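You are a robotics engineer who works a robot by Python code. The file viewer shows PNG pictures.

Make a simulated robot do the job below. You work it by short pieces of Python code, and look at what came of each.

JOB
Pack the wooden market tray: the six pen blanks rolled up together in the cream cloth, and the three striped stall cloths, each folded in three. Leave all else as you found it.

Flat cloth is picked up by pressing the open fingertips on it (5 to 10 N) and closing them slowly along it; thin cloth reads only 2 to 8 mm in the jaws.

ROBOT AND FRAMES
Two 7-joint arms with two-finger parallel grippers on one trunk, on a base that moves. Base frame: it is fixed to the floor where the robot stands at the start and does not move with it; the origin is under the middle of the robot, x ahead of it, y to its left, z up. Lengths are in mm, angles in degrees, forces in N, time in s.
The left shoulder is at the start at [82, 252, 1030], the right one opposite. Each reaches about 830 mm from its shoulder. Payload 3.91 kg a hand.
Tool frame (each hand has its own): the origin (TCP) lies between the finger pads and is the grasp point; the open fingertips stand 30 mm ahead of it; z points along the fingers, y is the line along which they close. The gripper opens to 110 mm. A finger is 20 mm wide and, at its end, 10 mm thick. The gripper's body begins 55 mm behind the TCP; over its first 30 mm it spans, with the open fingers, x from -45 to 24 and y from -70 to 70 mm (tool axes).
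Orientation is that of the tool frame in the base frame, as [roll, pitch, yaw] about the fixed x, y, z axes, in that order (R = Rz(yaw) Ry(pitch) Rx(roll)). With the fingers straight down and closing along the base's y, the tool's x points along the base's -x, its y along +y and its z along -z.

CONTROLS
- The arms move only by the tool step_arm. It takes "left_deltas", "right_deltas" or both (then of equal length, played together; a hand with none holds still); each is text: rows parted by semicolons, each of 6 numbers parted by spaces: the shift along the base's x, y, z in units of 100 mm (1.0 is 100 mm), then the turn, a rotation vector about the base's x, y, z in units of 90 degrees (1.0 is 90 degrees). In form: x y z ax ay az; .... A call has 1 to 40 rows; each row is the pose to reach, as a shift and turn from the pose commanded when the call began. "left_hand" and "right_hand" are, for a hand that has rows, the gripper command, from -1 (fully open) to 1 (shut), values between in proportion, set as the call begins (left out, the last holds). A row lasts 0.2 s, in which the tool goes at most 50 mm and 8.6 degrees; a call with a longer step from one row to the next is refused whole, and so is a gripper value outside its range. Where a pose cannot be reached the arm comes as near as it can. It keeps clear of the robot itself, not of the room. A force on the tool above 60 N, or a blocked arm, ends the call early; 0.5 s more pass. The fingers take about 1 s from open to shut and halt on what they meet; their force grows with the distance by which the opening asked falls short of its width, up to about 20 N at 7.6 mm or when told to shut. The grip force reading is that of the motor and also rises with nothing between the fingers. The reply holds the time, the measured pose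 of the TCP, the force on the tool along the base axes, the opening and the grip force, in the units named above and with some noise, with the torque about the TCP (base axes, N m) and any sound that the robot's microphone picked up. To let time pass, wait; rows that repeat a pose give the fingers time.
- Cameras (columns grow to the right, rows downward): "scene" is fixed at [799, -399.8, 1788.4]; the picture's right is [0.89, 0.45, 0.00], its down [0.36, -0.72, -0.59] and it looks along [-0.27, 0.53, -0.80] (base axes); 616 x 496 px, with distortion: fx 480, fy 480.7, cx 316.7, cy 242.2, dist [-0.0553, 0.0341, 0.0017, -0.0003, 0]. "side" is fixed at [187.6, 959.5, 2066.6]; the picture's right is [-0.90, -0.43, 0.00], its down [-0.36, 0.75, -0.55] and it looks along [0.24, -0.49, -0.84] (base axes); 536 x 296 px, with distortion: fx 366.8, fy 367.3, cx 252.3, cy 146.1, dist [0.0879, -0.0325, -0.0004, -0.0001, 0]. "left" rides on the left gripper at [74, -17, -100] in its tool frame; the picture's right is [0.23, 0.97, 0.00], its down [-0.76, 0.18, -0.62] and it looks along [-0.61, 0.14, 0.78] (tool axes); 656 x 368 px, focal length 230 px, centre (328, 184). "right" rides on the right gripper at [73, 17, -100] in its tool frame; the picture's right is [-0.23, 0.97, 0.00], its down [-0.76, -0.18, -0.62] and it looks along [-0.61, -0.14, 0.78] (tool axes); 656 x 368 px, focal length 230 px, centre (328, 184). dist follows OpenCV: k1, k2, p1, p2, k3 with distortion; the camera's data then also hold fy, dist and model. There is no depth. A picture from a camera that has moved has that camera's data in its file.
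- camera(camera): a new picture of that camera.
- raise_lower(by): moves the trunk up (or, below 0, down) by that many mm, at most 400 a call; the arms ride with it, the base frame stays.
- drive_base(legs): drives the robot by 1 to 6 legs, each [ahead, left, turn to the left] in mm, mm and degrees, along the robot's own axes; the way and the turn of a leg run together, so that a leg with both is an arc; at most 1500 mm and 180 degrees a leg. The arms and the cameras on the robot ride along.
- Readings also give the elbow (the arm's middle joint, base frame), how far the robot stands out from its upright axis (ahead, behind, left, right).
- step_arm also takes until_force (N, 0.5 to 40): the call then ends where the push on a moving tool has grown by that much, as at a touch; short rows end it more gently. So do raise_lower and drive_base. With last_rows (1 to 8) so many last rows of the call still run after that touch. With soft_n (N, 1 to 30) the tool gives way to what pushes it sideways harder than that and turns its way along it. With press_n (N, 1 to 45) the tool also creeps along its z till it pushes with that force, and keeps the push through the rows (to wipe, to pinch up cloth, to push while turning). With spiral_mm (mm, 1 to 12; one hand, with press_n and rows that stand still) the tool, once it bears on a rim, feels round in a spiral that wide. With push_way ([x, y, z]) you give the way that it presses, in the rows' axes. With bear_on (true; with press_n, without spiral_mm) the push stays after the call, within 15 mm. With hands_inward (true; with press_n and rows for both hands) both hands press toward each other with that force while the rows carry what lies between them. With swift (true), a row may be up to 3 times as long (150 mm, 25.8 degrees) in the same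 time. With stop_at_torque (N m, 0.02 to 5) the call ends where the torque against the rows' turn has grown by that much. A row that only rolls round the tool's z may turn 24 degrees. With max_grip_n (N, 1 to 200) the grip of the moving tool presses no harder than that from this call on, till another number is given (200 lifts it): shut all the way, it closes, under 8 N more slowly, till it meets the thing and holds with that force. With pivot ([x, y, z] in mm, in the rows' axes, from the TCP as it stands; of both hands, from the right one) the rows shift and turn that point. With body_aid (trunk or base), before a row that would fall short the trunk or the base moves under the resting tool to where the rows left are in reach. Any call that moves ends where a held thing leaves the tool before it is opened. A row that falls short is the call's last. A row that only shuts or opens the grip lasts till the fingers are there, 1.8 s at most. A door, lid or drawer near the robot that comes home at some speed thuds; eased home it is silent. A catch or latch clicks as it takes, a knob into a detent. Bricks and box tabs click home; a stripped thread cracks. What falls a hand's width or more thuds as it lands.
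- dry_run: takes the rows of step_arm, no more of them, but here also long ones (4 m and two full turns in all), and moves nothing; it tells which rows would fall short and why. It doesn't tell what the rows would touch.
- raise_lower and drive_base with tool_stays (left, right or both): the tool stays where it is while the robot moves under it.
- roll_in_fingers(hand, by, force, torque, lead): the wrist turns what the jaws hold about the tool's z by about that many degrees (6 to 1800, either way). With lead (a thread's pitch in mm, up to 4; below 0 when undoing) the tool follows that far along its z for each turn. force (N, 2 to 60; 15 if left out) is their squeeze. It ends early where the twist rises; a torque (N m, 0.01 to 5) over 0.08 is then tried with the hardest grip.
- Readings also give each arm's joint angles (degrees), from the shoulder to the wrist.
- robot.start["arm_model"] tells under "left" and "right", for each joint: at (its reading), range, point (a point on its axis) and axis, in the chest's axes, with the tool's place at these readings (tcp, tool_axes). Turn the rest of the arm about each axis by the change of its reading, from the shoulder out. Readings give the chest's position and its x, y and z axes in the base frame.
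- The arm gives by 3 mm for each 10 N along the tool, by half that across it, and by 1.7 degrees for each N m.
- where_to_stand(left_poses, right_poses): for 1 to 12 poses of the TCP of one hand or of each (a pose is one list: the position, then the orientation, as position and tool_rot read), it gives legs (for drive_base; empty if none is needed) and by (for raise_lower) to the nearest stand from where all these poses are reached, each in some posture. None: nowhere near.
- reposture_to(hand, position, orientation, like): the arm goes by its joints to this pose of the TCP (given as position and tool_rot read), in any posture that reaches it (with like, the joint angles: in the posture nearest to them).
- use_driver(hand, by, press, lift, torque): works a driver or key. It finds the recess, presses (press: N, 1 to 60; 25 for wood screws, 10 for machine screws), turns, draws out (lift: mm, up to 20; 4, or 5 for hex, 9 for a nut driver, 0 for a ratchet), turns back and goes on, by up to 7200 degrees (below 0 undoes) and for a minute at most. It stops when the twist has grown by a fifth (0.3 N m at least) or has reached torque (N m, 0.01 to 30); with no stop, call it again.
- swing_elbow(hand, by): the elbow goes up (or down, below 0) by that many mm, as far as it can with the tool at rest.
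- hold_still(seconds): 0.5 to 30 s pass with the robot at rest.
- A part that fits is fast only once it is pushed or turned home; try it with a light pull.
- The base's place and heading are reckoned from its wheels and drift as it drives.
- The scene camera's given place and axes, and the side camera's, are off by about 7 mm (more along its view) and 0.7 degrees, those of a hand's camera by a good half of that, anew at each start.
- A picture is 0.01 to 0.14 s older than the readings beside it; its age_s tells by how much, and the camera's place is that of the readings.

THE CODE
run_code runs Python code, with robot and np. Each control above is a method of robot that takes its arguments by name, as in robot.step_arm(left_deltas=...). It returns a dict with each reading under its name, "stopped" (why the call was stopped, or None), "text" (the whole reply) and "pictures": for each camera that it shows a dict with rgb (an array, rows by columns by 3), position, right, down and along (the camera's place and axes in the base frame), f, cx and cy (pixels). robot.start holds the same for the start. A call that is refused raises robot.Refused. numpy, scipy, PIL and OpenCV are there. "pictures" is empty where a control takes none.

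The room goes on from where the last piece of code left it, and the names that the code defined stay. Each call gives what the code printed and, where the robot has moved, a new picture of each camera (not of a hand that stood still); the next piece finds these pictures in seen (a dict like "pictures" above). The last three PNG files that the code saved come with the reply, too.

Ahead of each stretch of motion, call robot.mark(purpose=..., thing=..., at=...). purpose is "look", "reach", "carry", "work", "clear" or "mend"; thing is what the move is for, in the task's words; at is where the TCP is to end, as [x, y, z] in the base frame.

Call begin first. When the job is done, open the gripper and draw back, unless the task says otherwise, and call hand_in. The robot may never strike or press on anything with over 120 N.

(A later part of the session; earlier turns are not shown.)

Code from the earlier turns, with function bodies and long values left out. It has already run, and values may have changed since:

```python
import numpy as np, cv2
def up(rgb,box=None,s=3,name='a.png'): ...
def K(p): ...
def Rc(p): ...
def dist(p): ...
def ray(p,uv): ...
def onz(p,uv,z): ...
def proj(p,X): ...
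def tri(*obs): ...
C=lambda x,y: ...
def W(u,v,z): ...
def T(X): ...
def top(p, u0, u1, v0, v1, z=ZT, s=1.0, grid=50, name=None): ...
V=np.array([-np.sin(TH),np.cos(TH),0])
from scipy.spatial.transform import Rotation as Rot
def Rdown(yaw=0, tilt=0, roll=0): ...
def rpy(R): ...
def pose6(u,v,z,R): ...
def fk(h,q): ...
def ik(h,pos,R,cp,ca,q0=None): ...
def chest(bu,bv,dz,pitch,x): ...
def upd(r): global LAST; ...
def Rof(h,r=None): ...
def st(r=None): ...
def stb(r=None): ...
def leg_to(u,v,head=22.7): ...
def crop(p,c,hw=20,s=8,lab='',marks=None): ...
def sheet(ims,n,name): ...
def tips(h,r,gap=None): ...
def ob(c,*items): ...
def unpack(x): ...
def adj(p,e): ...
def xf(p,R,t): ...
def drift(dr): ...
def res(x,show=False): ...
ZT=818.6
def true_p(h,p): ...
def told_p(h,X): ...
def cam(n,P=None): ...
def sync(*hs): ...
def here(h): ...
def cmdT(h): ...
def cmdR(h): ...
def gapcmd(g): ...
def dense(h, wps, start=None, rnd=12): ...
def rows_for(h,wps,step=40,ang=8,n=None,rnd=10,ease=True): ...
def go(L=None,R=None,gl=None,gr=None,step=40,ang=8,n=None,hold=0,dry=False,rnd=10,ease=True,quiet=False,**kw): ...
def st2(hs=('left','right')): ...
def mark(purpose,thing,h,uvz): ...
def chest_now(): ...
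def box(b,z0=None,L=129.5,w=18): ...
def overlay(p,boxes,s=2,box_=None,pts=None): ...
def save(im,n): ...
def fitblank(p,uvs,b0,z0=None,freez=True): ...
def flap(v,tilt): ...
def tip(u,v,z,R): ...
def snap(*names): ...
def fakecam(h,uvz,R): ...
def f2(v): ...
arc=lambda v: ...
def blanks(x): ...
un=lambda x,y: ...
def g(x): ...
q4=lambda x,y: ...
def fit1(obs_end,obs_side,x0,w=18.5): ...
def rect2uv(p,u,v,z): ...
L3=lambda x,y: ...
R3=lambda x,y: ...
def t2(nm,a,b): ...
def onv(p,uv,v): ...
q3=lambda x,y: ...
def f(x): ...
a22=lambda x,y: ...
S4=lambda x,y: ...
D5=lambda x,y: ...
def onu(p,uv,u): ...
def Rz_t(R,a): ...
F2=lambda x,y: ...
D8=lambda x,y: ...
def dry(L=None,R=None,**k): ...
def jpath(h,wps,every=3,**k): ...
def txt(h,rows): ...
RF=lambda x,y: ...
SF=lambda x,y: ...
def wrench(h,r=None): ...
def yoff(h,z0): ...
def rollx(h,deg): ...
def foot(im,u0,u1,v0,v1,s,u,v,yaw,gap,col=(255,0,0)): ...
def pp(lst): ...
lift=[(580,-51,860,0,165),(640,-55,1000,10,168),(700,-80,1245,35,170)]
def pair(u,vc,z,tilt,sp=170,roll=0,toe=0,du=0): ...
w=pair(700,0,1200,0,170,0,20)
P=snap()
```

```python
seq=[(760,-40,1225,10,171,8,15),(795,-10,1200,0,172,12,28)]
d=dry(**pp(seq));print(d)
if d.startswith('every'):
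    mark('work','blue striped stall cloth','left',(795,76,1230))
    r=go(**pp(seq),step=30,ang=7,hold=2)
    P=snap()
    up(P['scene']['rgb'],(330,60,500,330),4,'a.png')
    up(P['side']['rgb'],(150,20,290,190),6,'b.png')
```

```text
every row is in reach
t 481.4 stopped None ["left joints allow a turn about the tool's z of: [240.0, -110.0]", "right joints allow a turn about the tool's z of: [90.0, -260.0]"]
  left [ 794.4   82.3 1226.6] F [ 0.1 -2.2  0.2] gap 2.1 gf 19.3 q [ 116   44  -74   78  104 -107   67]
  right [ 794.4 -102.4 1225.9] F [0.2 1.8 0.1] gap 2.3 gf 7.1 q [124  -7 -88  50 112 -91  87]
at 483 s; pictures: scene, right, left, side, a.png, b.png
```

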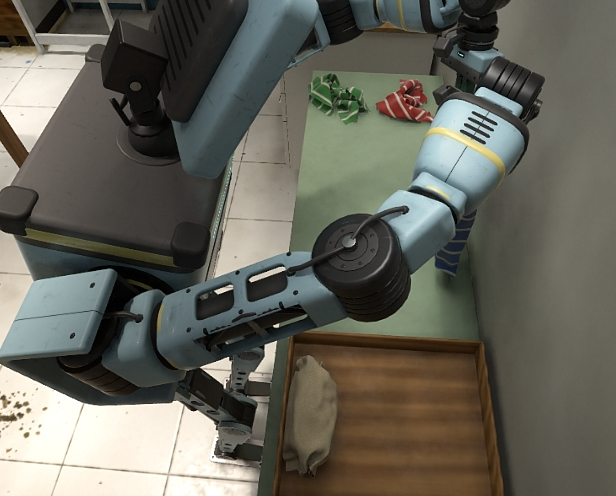

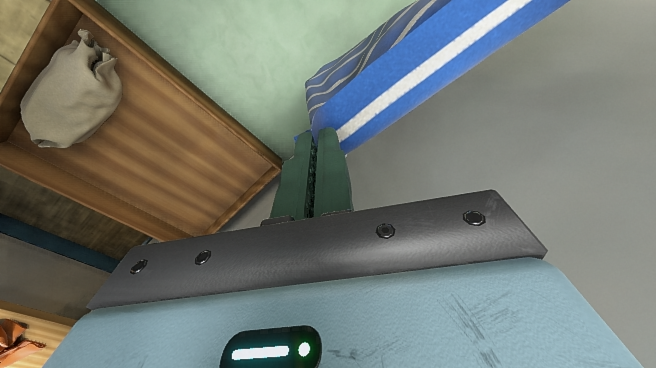

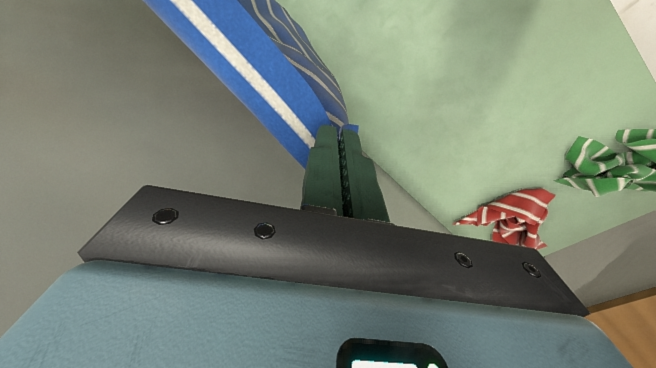

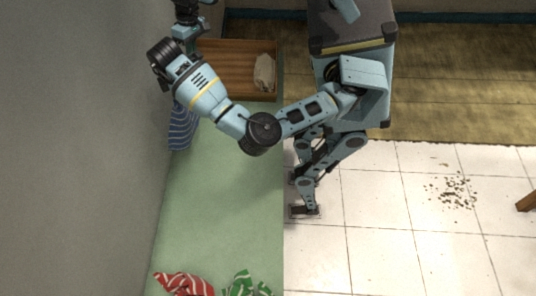

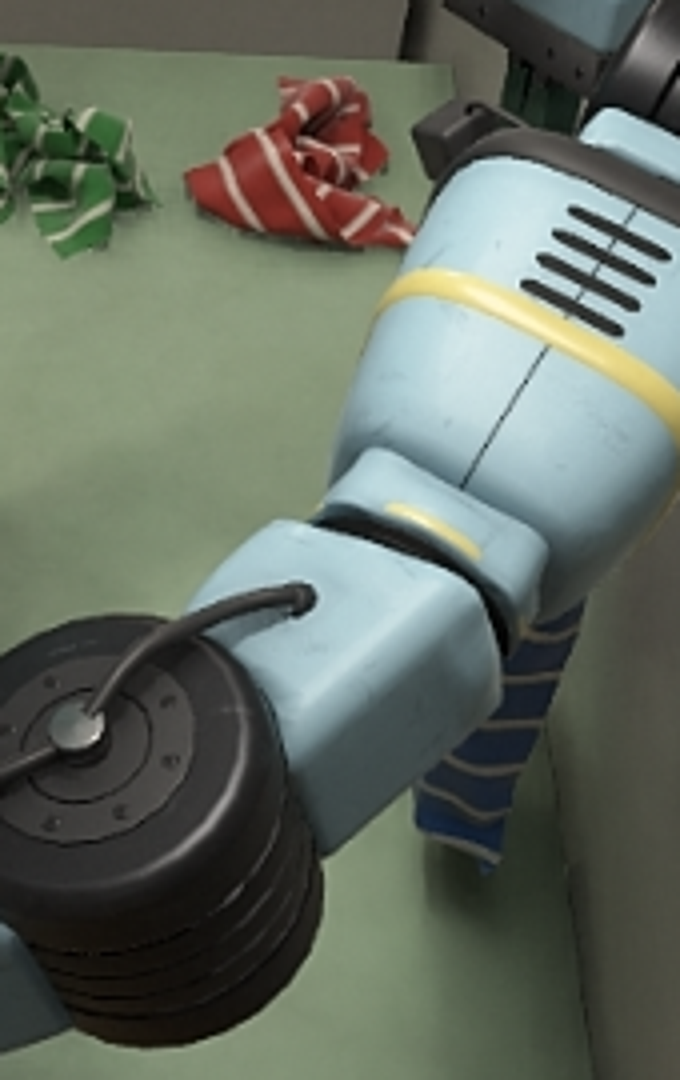

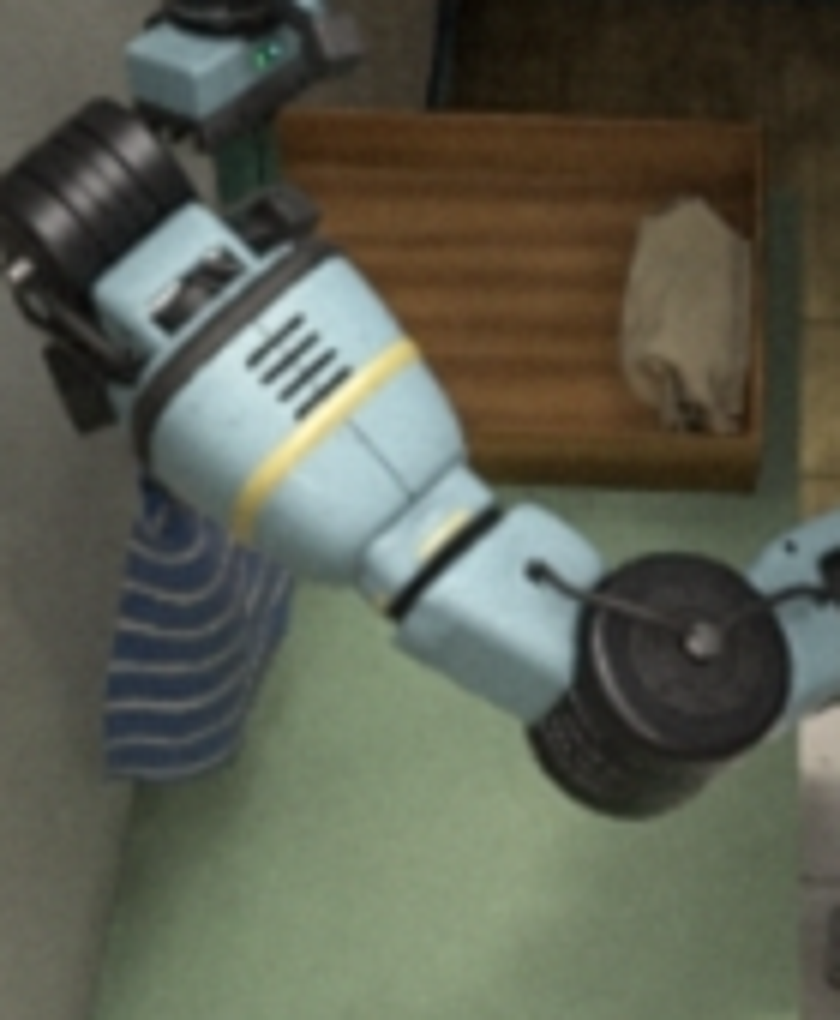

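```python
seq=[(790,-20,1150,0,169,12,28),(745,-35,1085,-3,169,12,26),(640,-50,975,-10,169,11,22)]
seq2=[(560,-58,895,-15,168,10,15),(495,-60,836,-20,167,8,8)]
d=dry(**pp(seq+seq2));print(d)
if d.startswith('every'):
    mark('work','blue striped stall cloth','left',(645,36,1003))
    r=go(**pp(seq),step=28,ang=7)
    P=snap()
    up(P['scene']['rgb'],(300,130,500,350),4,'a.png')
    up(P['side']['rgb'],(150,60,310,200),6,'b.png')
```

```text
every row is in reach
t 487.7 stopped None ["left joints allow a turn about the tool's z of: [250.0, -90.0]", "right joints allow a turn about the tool's z of: [100.0, -280.0]"]
  left [ 644.5   41.1 1001.3] F [ 0.5 -0.9  0.2] gap 2.1 gf 19.4 q [ 94  59 -84 118  98 -86  81]
  right [ 645.5 -140.7 1000.4] F [0.1 1.1 0. ] gap 2.3 gf 6.8 q [ 107   10 -101   98  102  -69  108]
at 488 s; pictures: scene, right, left, side, a.png, b.png
```

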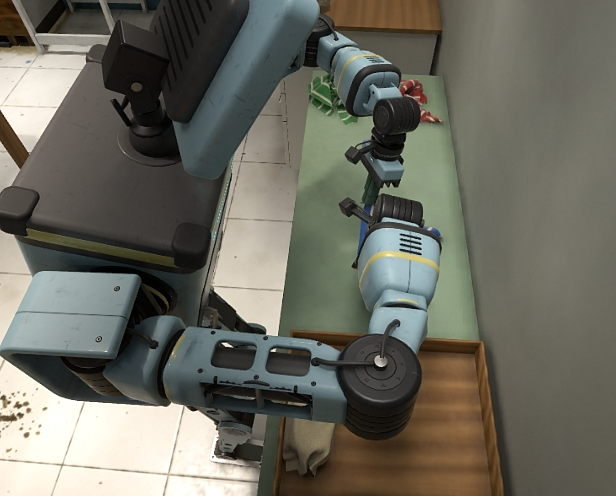

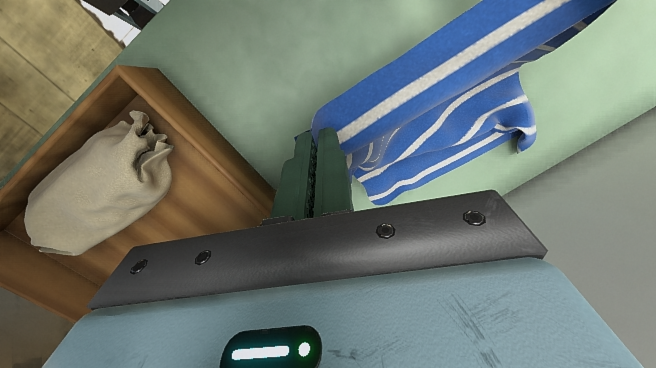

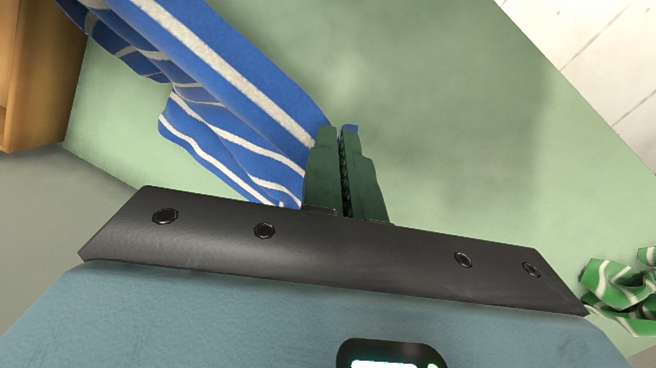

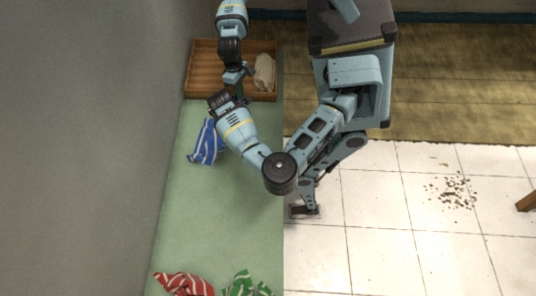

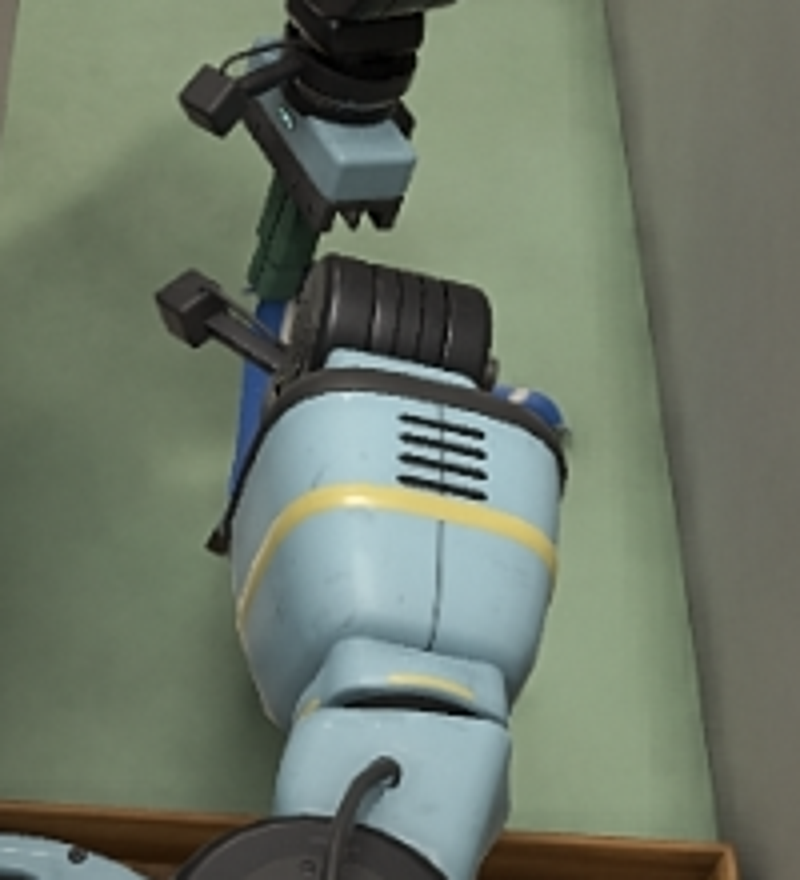

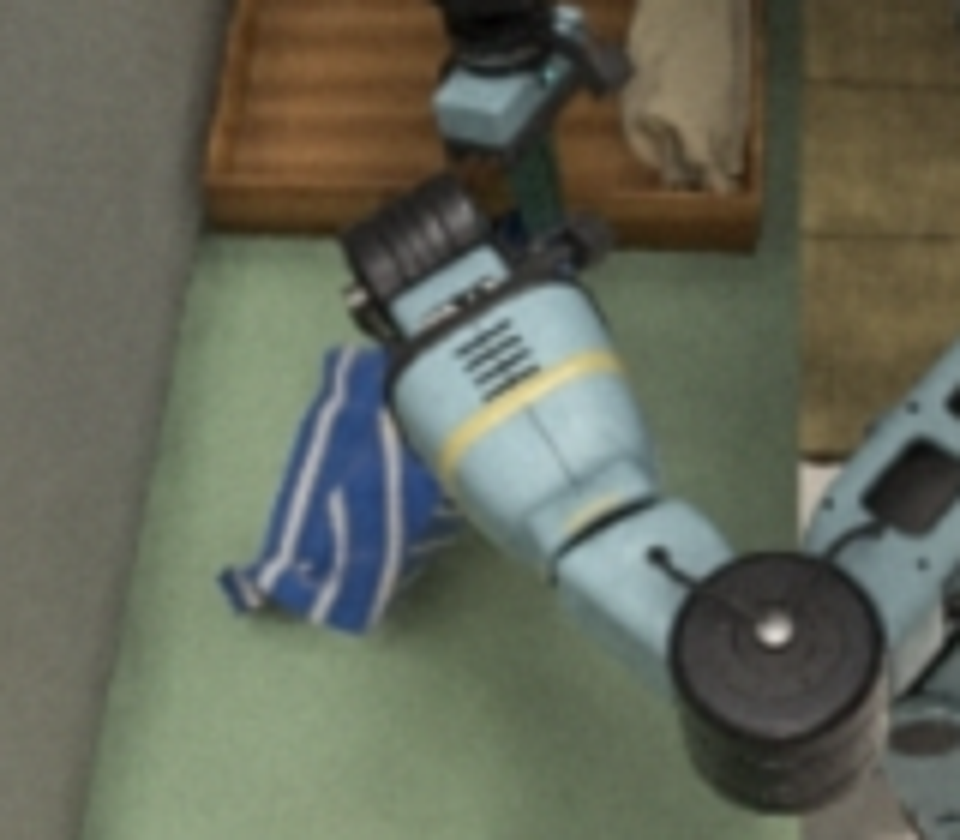

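```python
seq2=[(550,-58,905,-15,168,10,15),(474,-60,842,-22,167,8,8)]
d=dry(**pp(seq2));print(d)
if d.startswith('every'):
    mark('work','blue striped stall cloth','left',(485,27,868))
    r=go(**pp(seq2),step=28,ang=7)
    P=snap()
    a=top(cam('scene',P),440,900,-240,140,z=ZT+2,s=1.6)
    b=top(cam('side',P),440,900,-240,140,z=ZT+2,s=1.6)
    sheet([a,b],2,'a.png')
```

```text
every row is in reach
t 490.0 stopped None ["left joints allow a turn about the tool's z of: [250.0, -90.0]", "right joints allow a turn about the tool's z of: [60.0, -280.0]"]
  left [485.1  27.7 866.5] F [0.8 0.1 0.1] gap 2.1 gf 19.1 q [ 76  62 -97 132  81 -75  78]
  right [ 485.1 -147.9  866.4] F [0.6 0.3 0.2] gap 2.3 gf 7.1 q [  92    6 -113  110   90  -58  111]
at 490 s; pictures: scene, right, left, side, a.png
```

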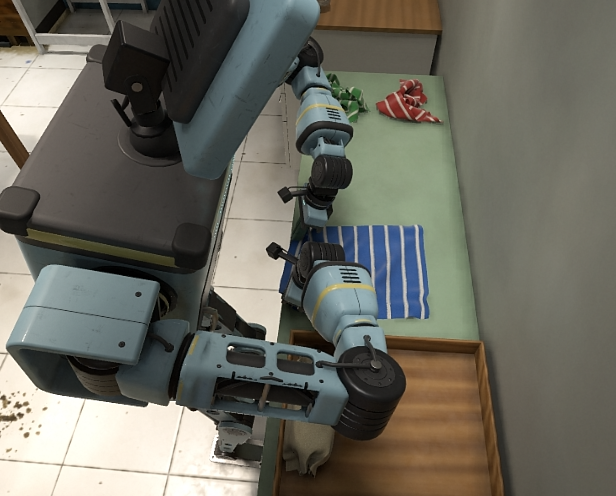

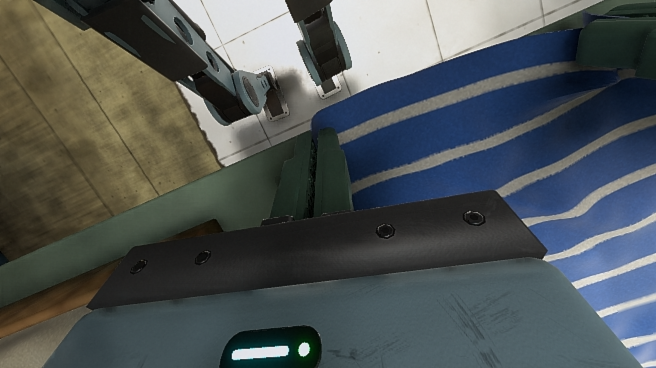

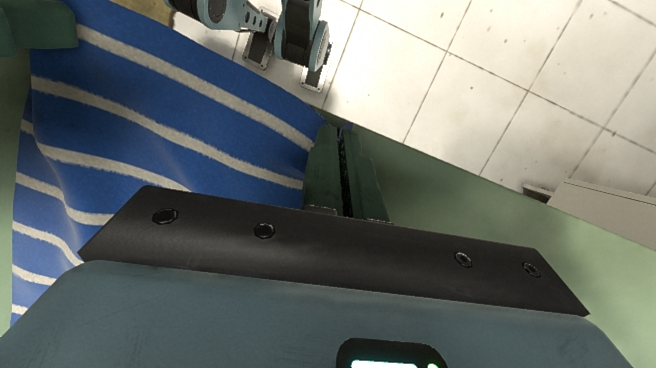

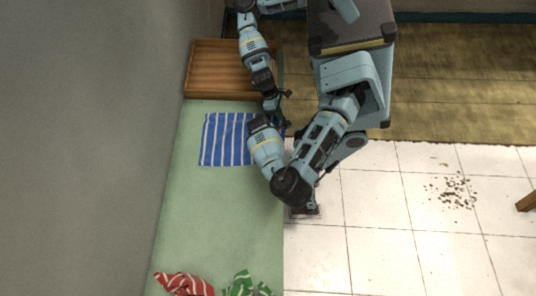

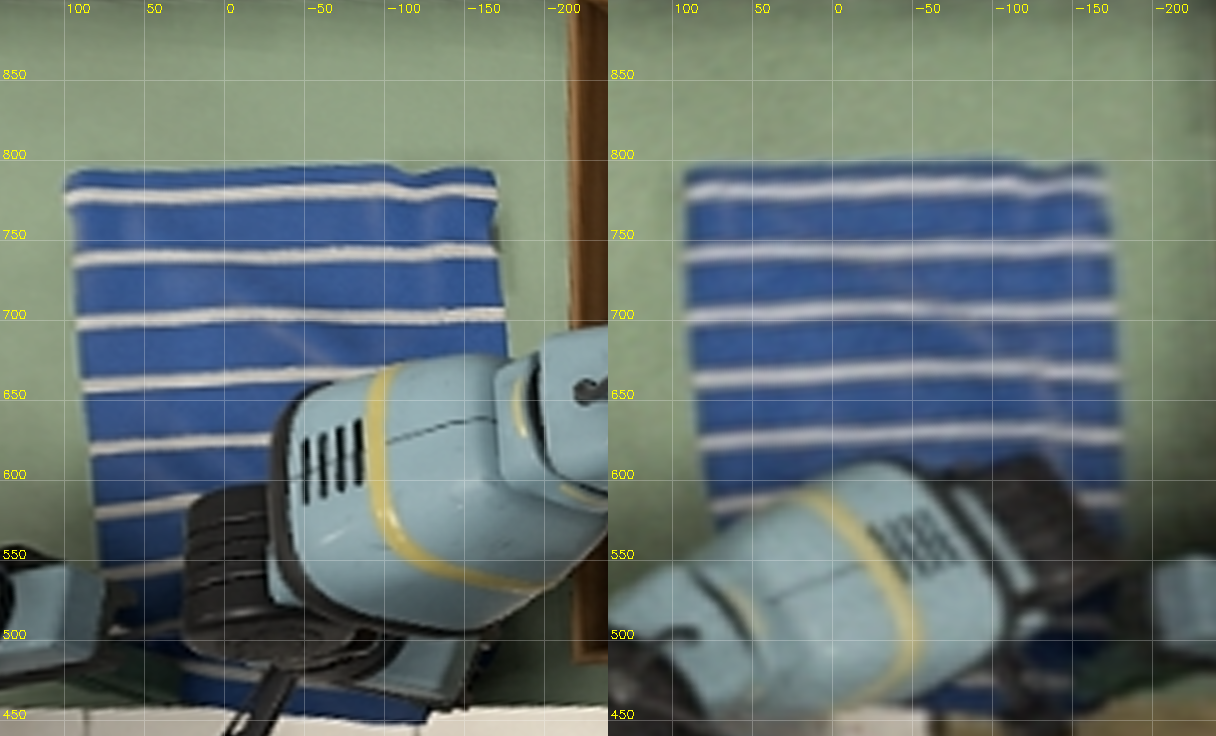

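```python
RL=Rdown(-90);RR=Rdown(90)
w0=pair(474,-60,832,-18,167,8,8);w1=pair(480,-58,875,-12,190,6,0)
L=[w1[0],tip(590,70,895,Rdown(-45)),tip(682,78,865,RL)]
Rr=[w1[1],tip(590,-165,895,Rdown(45)),tip(682,-162,865,RR)]
d=dry(L=[w0[0]]+L,R=[w0[1]]+Rr);print(d)
if d.startswith('every'):
    mark('clear','blue striped stall cloth','left',(485,27,900))
    go(L=[w0[0]],R=[w0[1]],n=3,gl=44,gr=44,quiet=True)
    mark('reach','blue striped stall cloth','left',(682,78,895))
    r=go(L=L,R=Rr)
    P=snap()
    B=(430,830,-220,140)
    a=foot(top(cam('left',P),*B,z=ZT+2,s=1.7),*B,1.7,682,78,90,44)
    b=foot(top(cam('right',P),*B,z=ZT+2,s=1.7),*B,1.7,682,-162,90,44)
    c=top(cam('scene',P),*B,z=ZT+2,s=1.7)
    sheet([a,b,c],3,'a.png')
```

```text
every row is in reach
t 494.4 stopped None ["left joints allow a turn about the tool's z of: [140.0, -210.0]", "right joints allow a turn about the tool's z of: [170.0, -160.0]"]
  left [682.4  78.  892.2] F [ 0.4 -0.1  0.1] gap 43.5 gf 0.0 q [ 90  56 -97 111  75 -76 -32]
  right [ 682.3 -161.7  892.3] F [-0.2  0.4  0. ] gap 44.1 gf 0.1 q [ 104    2 -116   89   90  -64   -3]
at 494 s; pictures: scene, right, left, side, a.png
```

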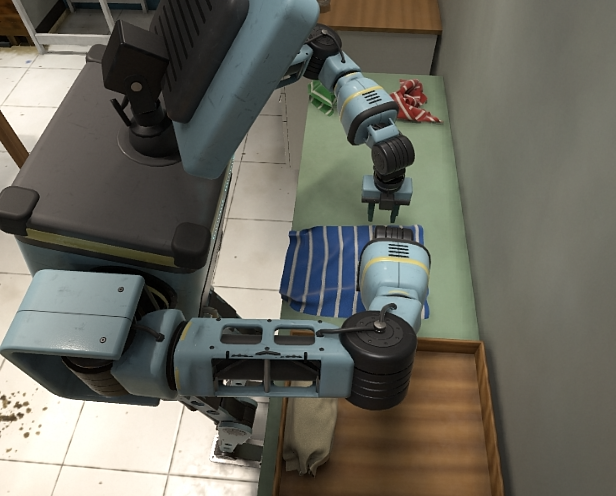

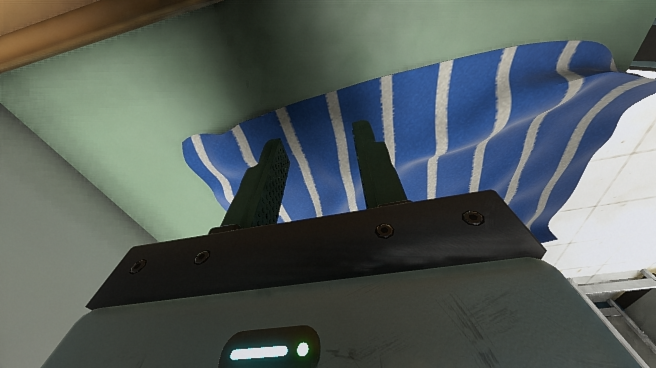

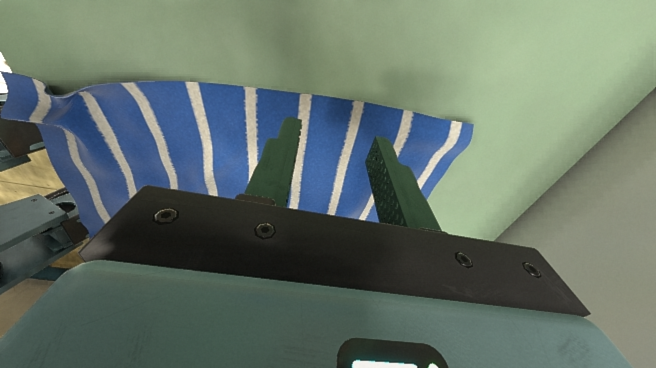

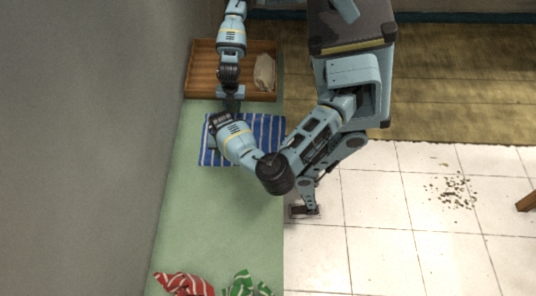

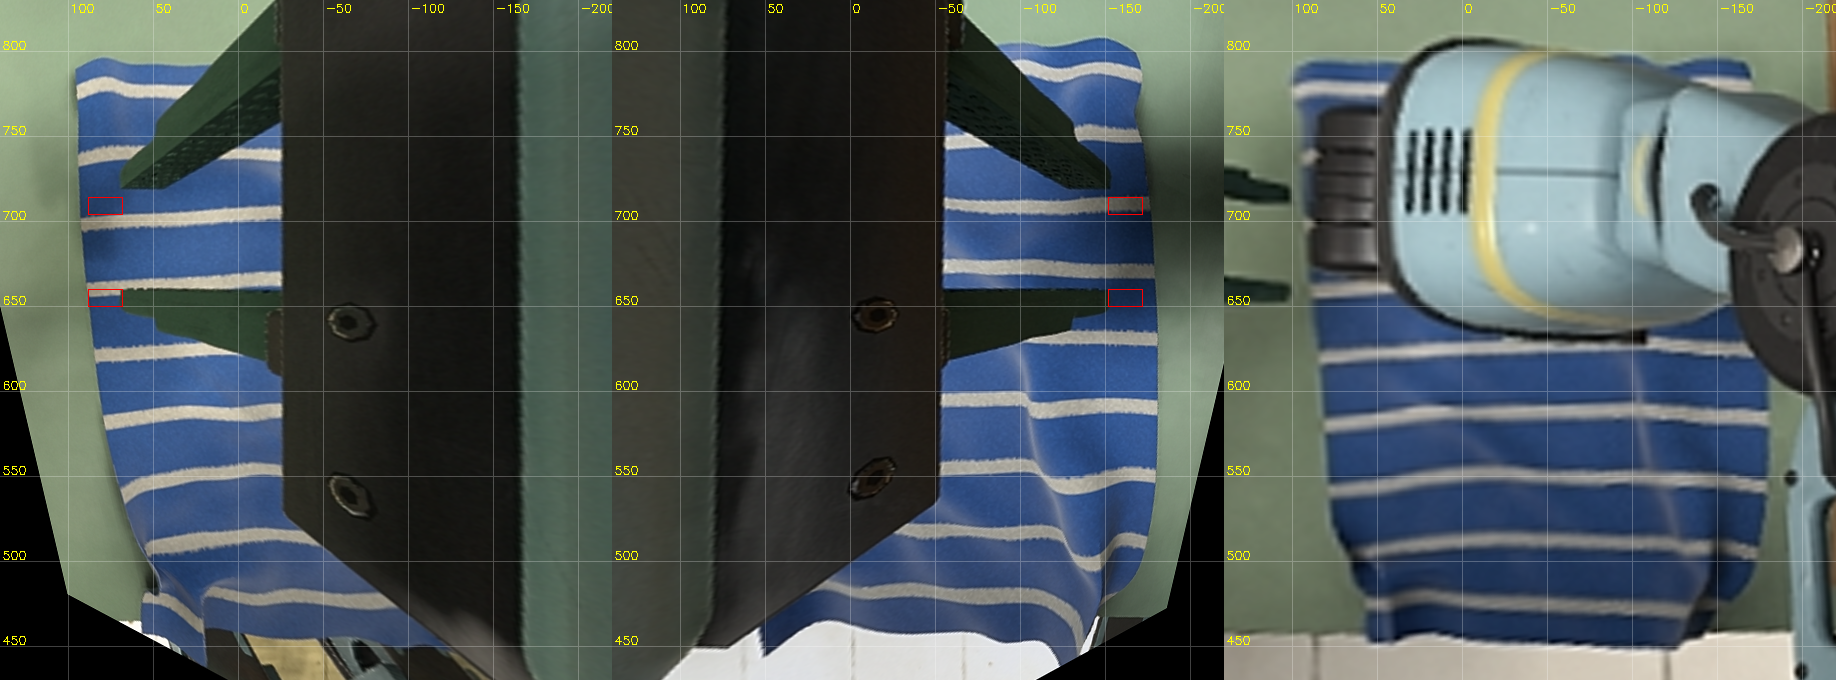

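```python
def level(hs,Z0,F=8,gap=44,tol=.33,k=.034):
    w={}
    for h in hs:
        y=yoff(h,Z0[h]);print(' ',h,'load offset',round(y[0],1),'F',y[2].round(1))
        w[h]=rollx(h,float(np.clip(-k*y[0],-.9,.9))) if abs(y[0])>tol*(gap/2+5) else []
    if any(w.values()):
        go(L=w.get('left'),R=w.get('right'),n=2,press_n=F,quiet=True)
        for h in hs: print('  after',h,round(yoff(h,Z0[h])[0],1))
Z0={h:wrench(h) for h in('left','right')}
mark('reach','blue striped stall cloth','left',(681,75,851))
go(L=[tip(681,75,845,RL),tip(681,75,824,RL)],R=[tip(689,-162,845,RR),tip(689,-162,825,RR)],step=25,quiet=True)
go(L=[],R=[],n=3,press_n=8)
level(('left','right'),Z0)
r=go(L=[],R=[],n=5,gl=0,gr=0,press_n=8)
```

```text
t 496.1 stopped None ["left joints allow a turn about the tool's z of: [140.0, -210.0]", "right joints allow a turn about the tool's z of: [180.0, -160.0]"]
  left [680.2  75.4 850.8] F [-1.2  1.6 10.2] gap 43.5 gf 0.0 q [  87   54 -100  108   71  -71  -32]
  right [ 689.  -162.1  853.3] F [ 0.  -1.5  9. ] gap 44.1 gf 0.0 q [ 100    1 -118   84   88  -62   -5]
  left load offset 10.7 F [  1.7  -1.6 -10.1]
  right load offset -9.7 F [ 2.  -0.2 -9. ]
  after left 0.6
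  after right 3.8
t 502.8 stopped None ["left joints allow a turn about the tool's z of: [140.0, -210.0]", "right joints allow a turn about the tool's z of: [180.0, -160.0]"]
  left [679.7  75.1 850.8] F [-0.8  0.8  9.4] gap 3.1 gf 2.3 q [  87   54 -100  108   70  -71  -31]
  right [ 687.6 -161.7  853.4] F [-1.2  0.2  6.7] gap 3.1 gf 4.0 q [ 100    1 -118   84   87  -62   -5]
at 503 s; pictures: scene, right, left, side
```

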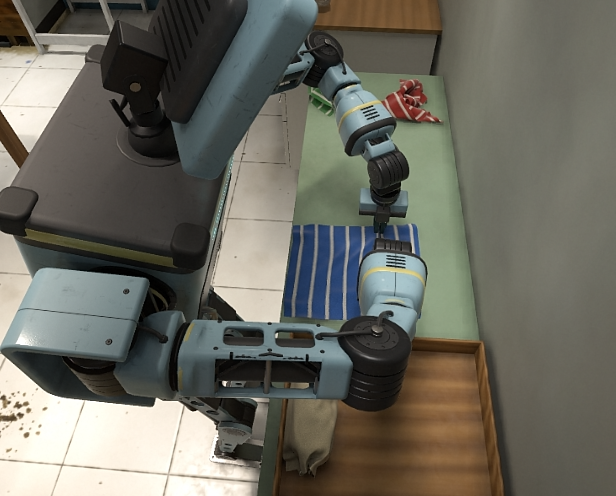

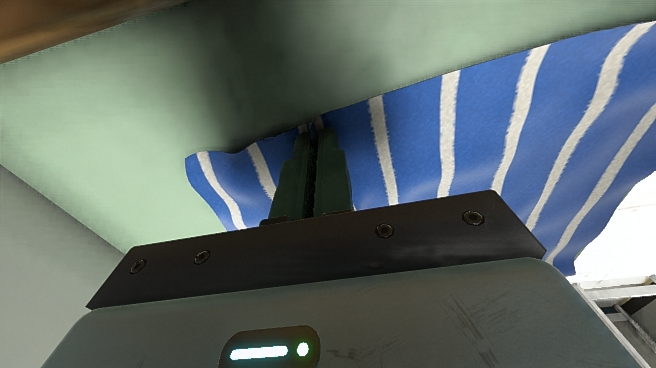

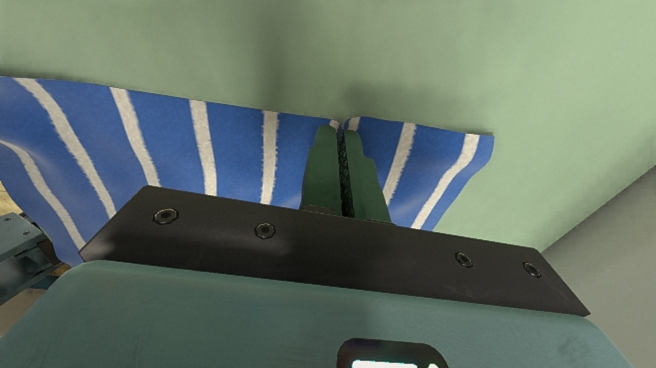

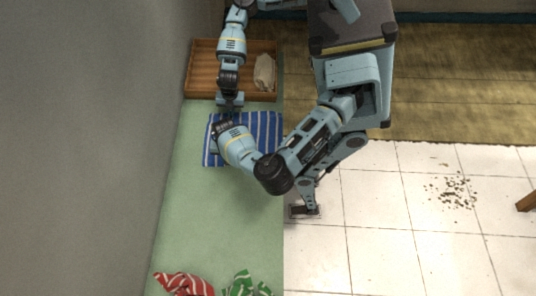

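```python
def Rside(h,lean=0,roll=0):
    # closing along u; lean>0: fingers point +u ; roll>0: fingers point inward
    s=-1 if h=='left' else 1
    Ry=Rot.from_rotvec(-V*np.radians(lean)).as_matrix()
    return Ry@Rdown(90*s,roll,0)
def pr(u,vc,z,lean=0,sp=236,roll=0,duL=1,duR=4):
    return tip(u+duL,vc+sp/2,z,Rside('left',lean,roll)),tip(u+duR,vc-sp/2,z,Rside('right',lean,roll))
def prs(lst):
    w=[pr(*a) for a in lst];return dict(L=[x[0] for x in w],R=[x[1] for x in w])
print(T(Rside('left',30,10)[:,2]),T(Rside('right',30,10)[:,2]))
mark('carry','blue striped stall cloth','left',(680,75,856))
l=cmdT('left');rr=cmdT('right')
r=go(L=[((l[0],l[1],l[2]+5),cmdR('left'))],R=[((rr[0],rr[1],rr[2]+5),cmdR('right'))],n=3,gl=0,gr=0,max_grip_n=200)
carry=[(675,-44,870,0),(660,-70,1020,0),(680,-150,1125,0),(715,-330,1130,0),(730,-408,1105,0),(730,-408,1056,0)]
drape=[(700,-408,1020,0),(602,-408,930,0),(645,-408,918,-10),(685,-408,885,-22),(708,-408,846,-30)]
print(dry(**prs(carry+drape),step=50,ang=10))
```

```text
[ 0.49240388 -0.17364818 -0.85286853] [ 0.49240388  0.17364818 -0.85286853]
t 504.4 stopped None ["left joints allow a turn about the tool's z of: [140.0, -210.0]", "right joints allow a turn about the tool's z of: [180.0, -160.0]"]
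  left [680.1  75.2 852.3] F [ 0.6 -0.2  0.2] gap 2.1 gf 20.5 q [  87   54 -100  109   70  -71  -31]
  right [ 688.8 -162.   855.9] F [-0.2  0.3  0.1] gap 2.5 gf 1.8 q [ 100    1 -117   84   87  -62   -4]
left hand would fall short: row 21 (row 21: the arm would meet the robot's body; short by 18.0 mm and 3.0 degrees; the last pose is in reach with the trunk moved by -200.0 mm; with body_aid the robot looks for a place from which the rows are in reach)
at 504 s; pictures: scene, side
```

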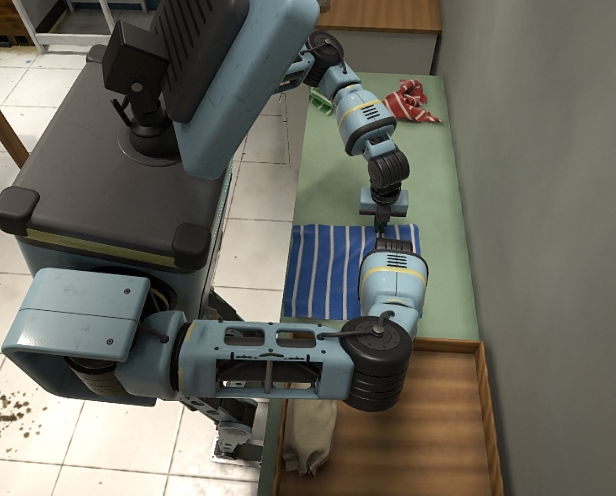

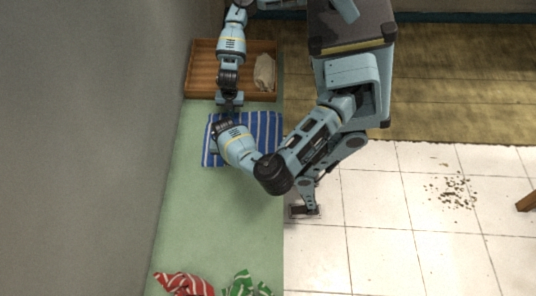

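```python
r=go(R=[],n=2,gr=0,max_grip_n=200)
print(r['text'][-900:])
```

```text
t 504.9 stopped None ["right joints allow a turn about the tool's z of: [180.0, -160.0]"]
  right [ 688.8 -162.1  855.7] F [-0.1  0.3  0.1] gap 2.5 gf 2.0 q [ 100    1 -117   84   87  -62   -4]
rce: [0.5, -0.1, 0.2]
left_mean force: [0.52, -0.1, 0.25]
left_wrist_torque: [0.02, 0.04, 0.01]
left_finger_gap: 2.1
left_grasp_force: 19.6
left_joint angles: [87.2, 53.9, -99.9, 108.7, 70.5, -70.9, -30.8]
left_elbow: [342.2, 475.9, 1154.0]
right_position: [689.2, 114.9, 850.8]
right_tool_rot: [-179.6, -0.2, -67.1]
right_wrist_force: [-0.2, 0.2, 0.1]
right_mean force: [-0.22, 0.14, 0.11]
right_wrist_torque: [-0.03, -0.04, 0.0]
right_finger_gap: 2.5
right_grasp_force: 2.0
right_joint angles: [100.3, 1.2, -117.3, 84.4, 86.9, -62.5, -4.5]
right_elbow: [744.0, -152.0, 1184.8]
right joints allow a turn about the tool's z of: [180.0, -160.0]
trunk travel left (down, up): [-480.0, 34.0]
robot x, y, heading: [320.8, -82.3, 23.0]
stands out: [470.0, 280.0, 570.0, 320.0]
chest position: [330.7, -76.0, 1231.7]
chest axes: [[0.8875, 0.3792, -0.2617], [-0.3929, 0.9196, 0.0], [0.2407, 0.1028, 0.9651]]
at 505 s; pictures: scene, side
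```

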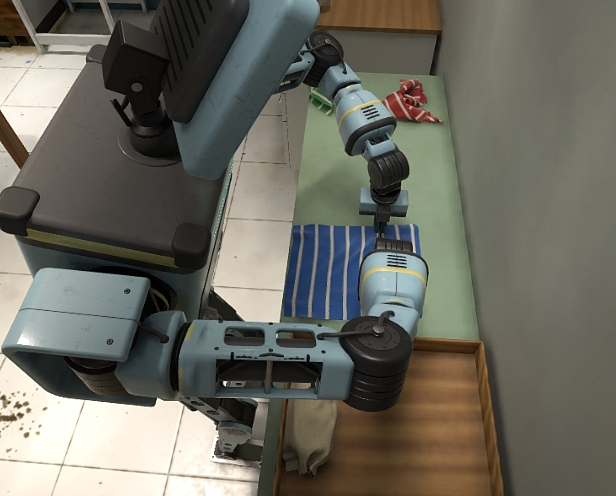

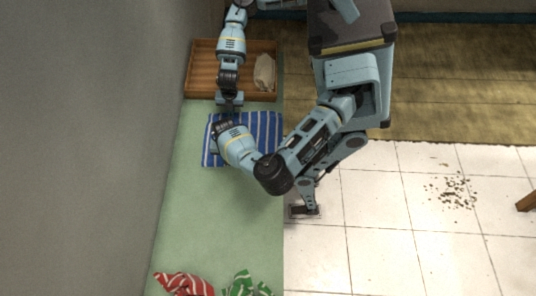

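```python
mark('mend','blue striped stall cloth','right',(689,-162,854))
rr=cmdT('right')
go(R=[((rr[0],rr[1],rr[2]-3),cmdR('right'))],n=2,gr=6)
r=go(R=[],n=2,gr=0)
```

```text
t 505.9 stopped None ["right joints allow a turn about the tool's z of: [180.0, -160.0]"]
  right [ 689.  -161.8  853.3] F [-0.2  0.2  3. ] gap 6.3 gf 0.0 q [ 100    1 -117   84   87  -62   -5]
t 506.7 stopped None ["right joints allow a turn about the tool's z of: [180.0, -160.0]"]
  right [ 688.9 -161.7  853.3] F [0.1 0.2 2.9] gap 2.1 gf 19.1 q [ 100    1 -117   84   87  -62   -5]
at 507 s; pictures: scene, side
```

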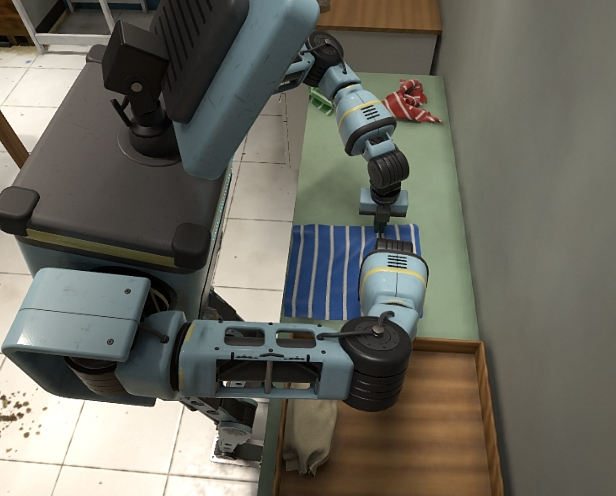

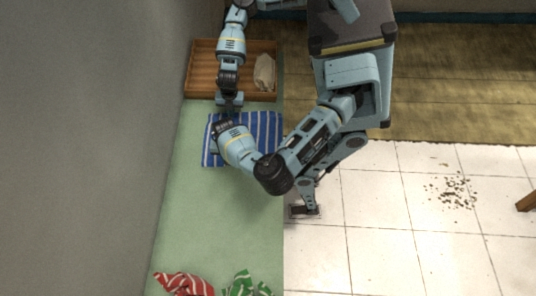

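```python
drape=[(700,-408,1020,-3),(607,-408,930,-15),(648,-408,918,-20),(686,-408,885,-26),(708,-408,846,-30)]
print(dry(**prs(carry+drape),step=50,ang=10))
```

```text
left hand would fall short: row 21 (row 21: the arm would meet the robot's body; short by 23.0 mm and 2.0 degrees; the last pose is in reach with the trunk moved by -200.0 mm; with body_aid the robot looks for a place from which the rows are in reach)
at 507 s; pictures: scene, side
```

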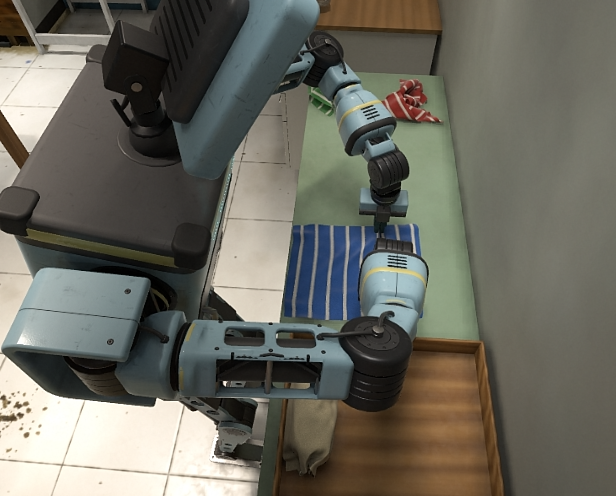

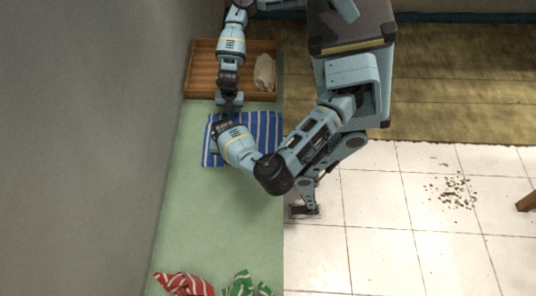

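```python
for ln,ro in((-22,0),(-25,6),(-15,0)):
    drape=[(700,-408,1020,-3),(605,-408,930,-8),(648,-408,918,-12),(686,-408,885,ln+4,236,ro),(710,-408,846,ln,236,ro)]
    print(ln,ro,dry(**prs(carry+drape),step=50,ang=10)[:150])
drapeA=[(755,-408,1056,10),(872,-408,930,35),(830,-408,918,35),(795,-408,885,35),(770,-408,846,35)]
print(dry(**prs(carry[:-1]+drapeA),step=50,ang=10))
```

```text
-22 0 every row is in reach
-25 6 every row is in reach
-15 0 every row is in reach
every row is in reach
at 507 s; pictures: scene, side
```

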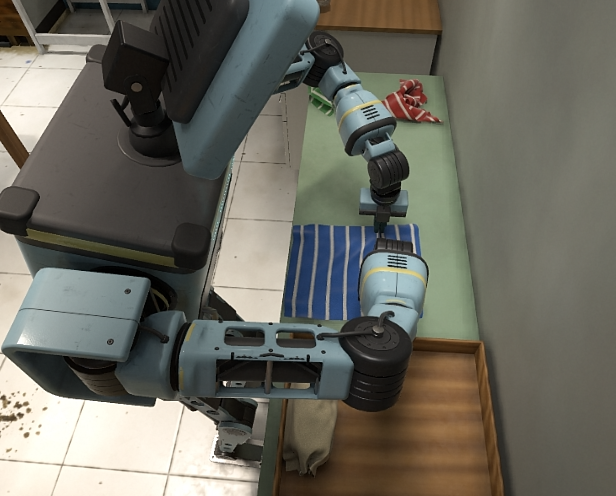

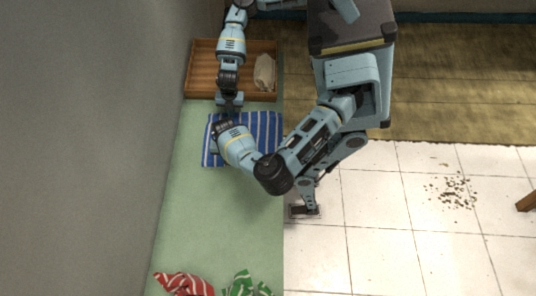

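```python
carry=[(680,-44,870,0),(665,-55,1020,0),(685,-130,1122,0),(720,-330,1128,0),(730,-408,1110,0),(730,-408,1066,0)]
mark('carry','blue striped stall cloth','left',(731,-290,1096))
r=go(**prs(carry),step=34,hold=1)
P=snap()
up(P['scene']['rgb'],(270,300,510,496),4,'a.png')
up(P['side']['rgb'],(170,0,300,120),6,'b.png')
```

```text
t 512.2 stopped None ["left joints allow a turn about the tool's z of: [150.0, -190.0]", "right joints allow a turn about the tool's z of: [220.0, -120.0]"]
  left [ 731.5 -290.1 1092.9] F [ 0.5 -0.4  0. ] gap 2.1 gf 19.7 q [112  -4 -89  71  97 -92 -14]
  right [ 735.5 -526.3 1092.6] F [-0.1  0.3  0. ] gap 2.1 gf 18.5 q [ 124   59 -106  104  100  -88  -46]
at 512 s; pictures: scene, right, left, side, a.png, b.png
```

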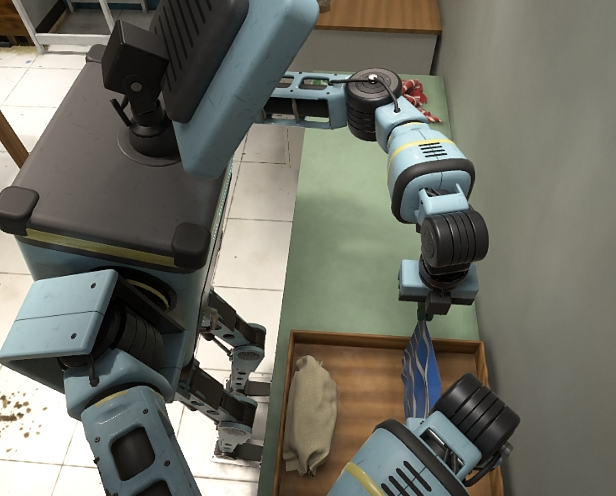

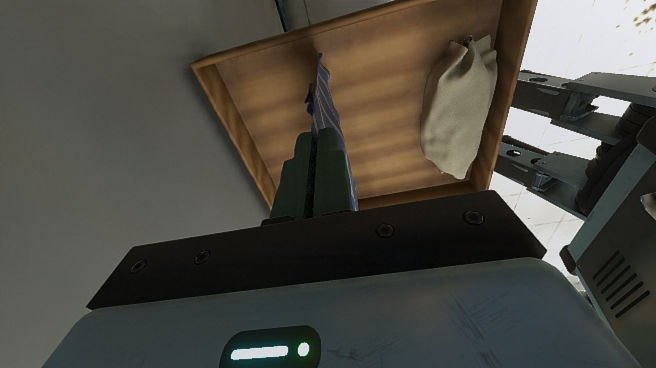

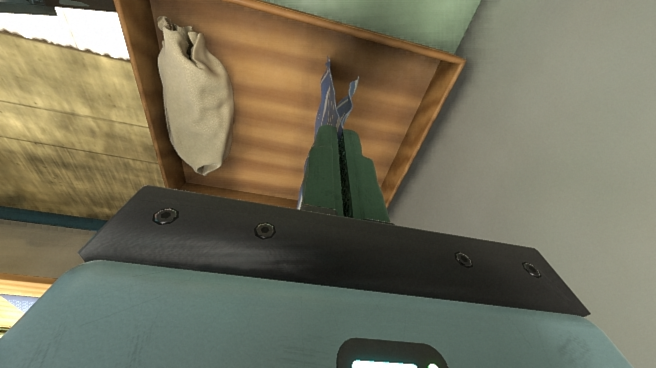

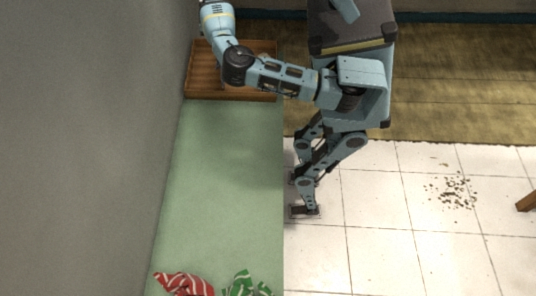

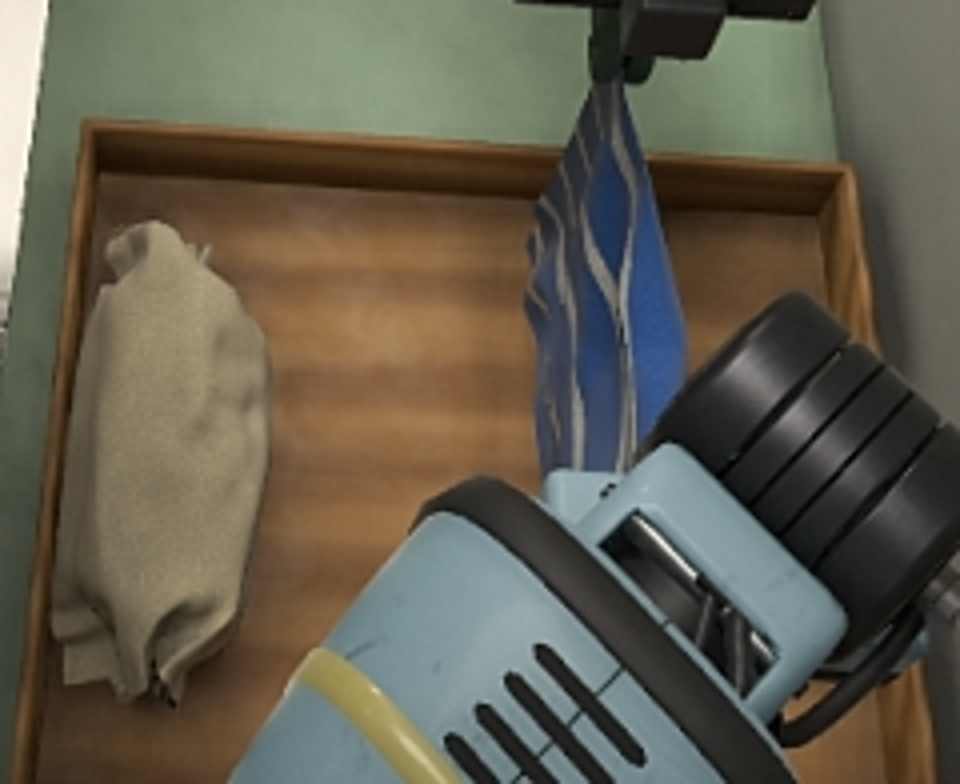

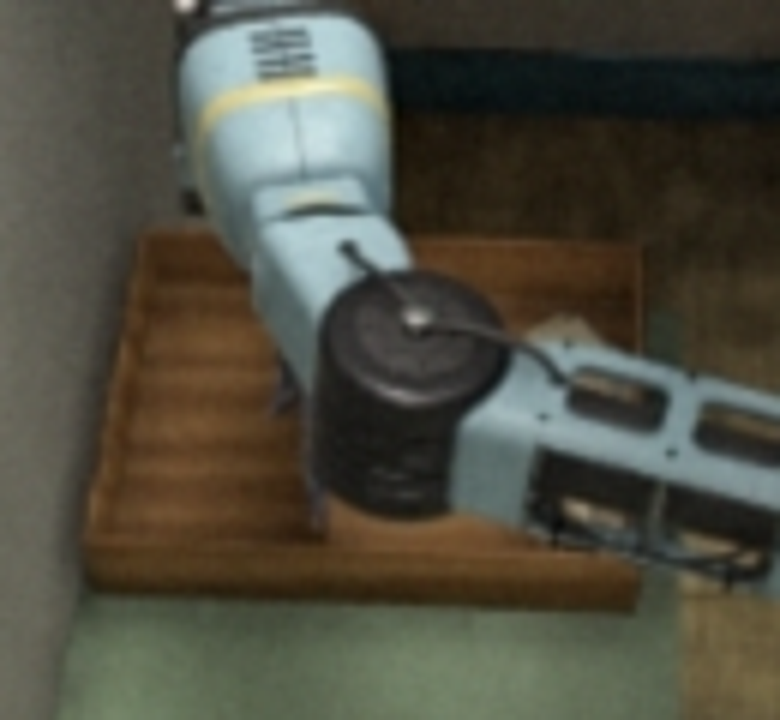

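```python
for h,px in(('left',(329,58)),('right',(320,53))):
    print(h,[T(onz(cam(h,P),px,z)).round(0) for z in(835,850,865)])
print(T(onz(cam('side',P),(170+317/6,528/6),850)))
B=(480,900,-600,-220)
sheet([top(cam('left',P),*B,z=828,s=1.7),top(cam('right',P),*B,z=828,s=1.7)],2,'a.png')
```

```text
left [array([ 728., -287.,  835.]), array([ 727., -284.,  850.]), array([ 726., -282.,  865.])]
right [array([ 736., -541.,  835.]), array([ 735., -543.,  850.]), array([ 734., -546.,  865.])]
[ 730.52119998 -288.97631475  850.        ]
at 512 s; pictures: a.png
```

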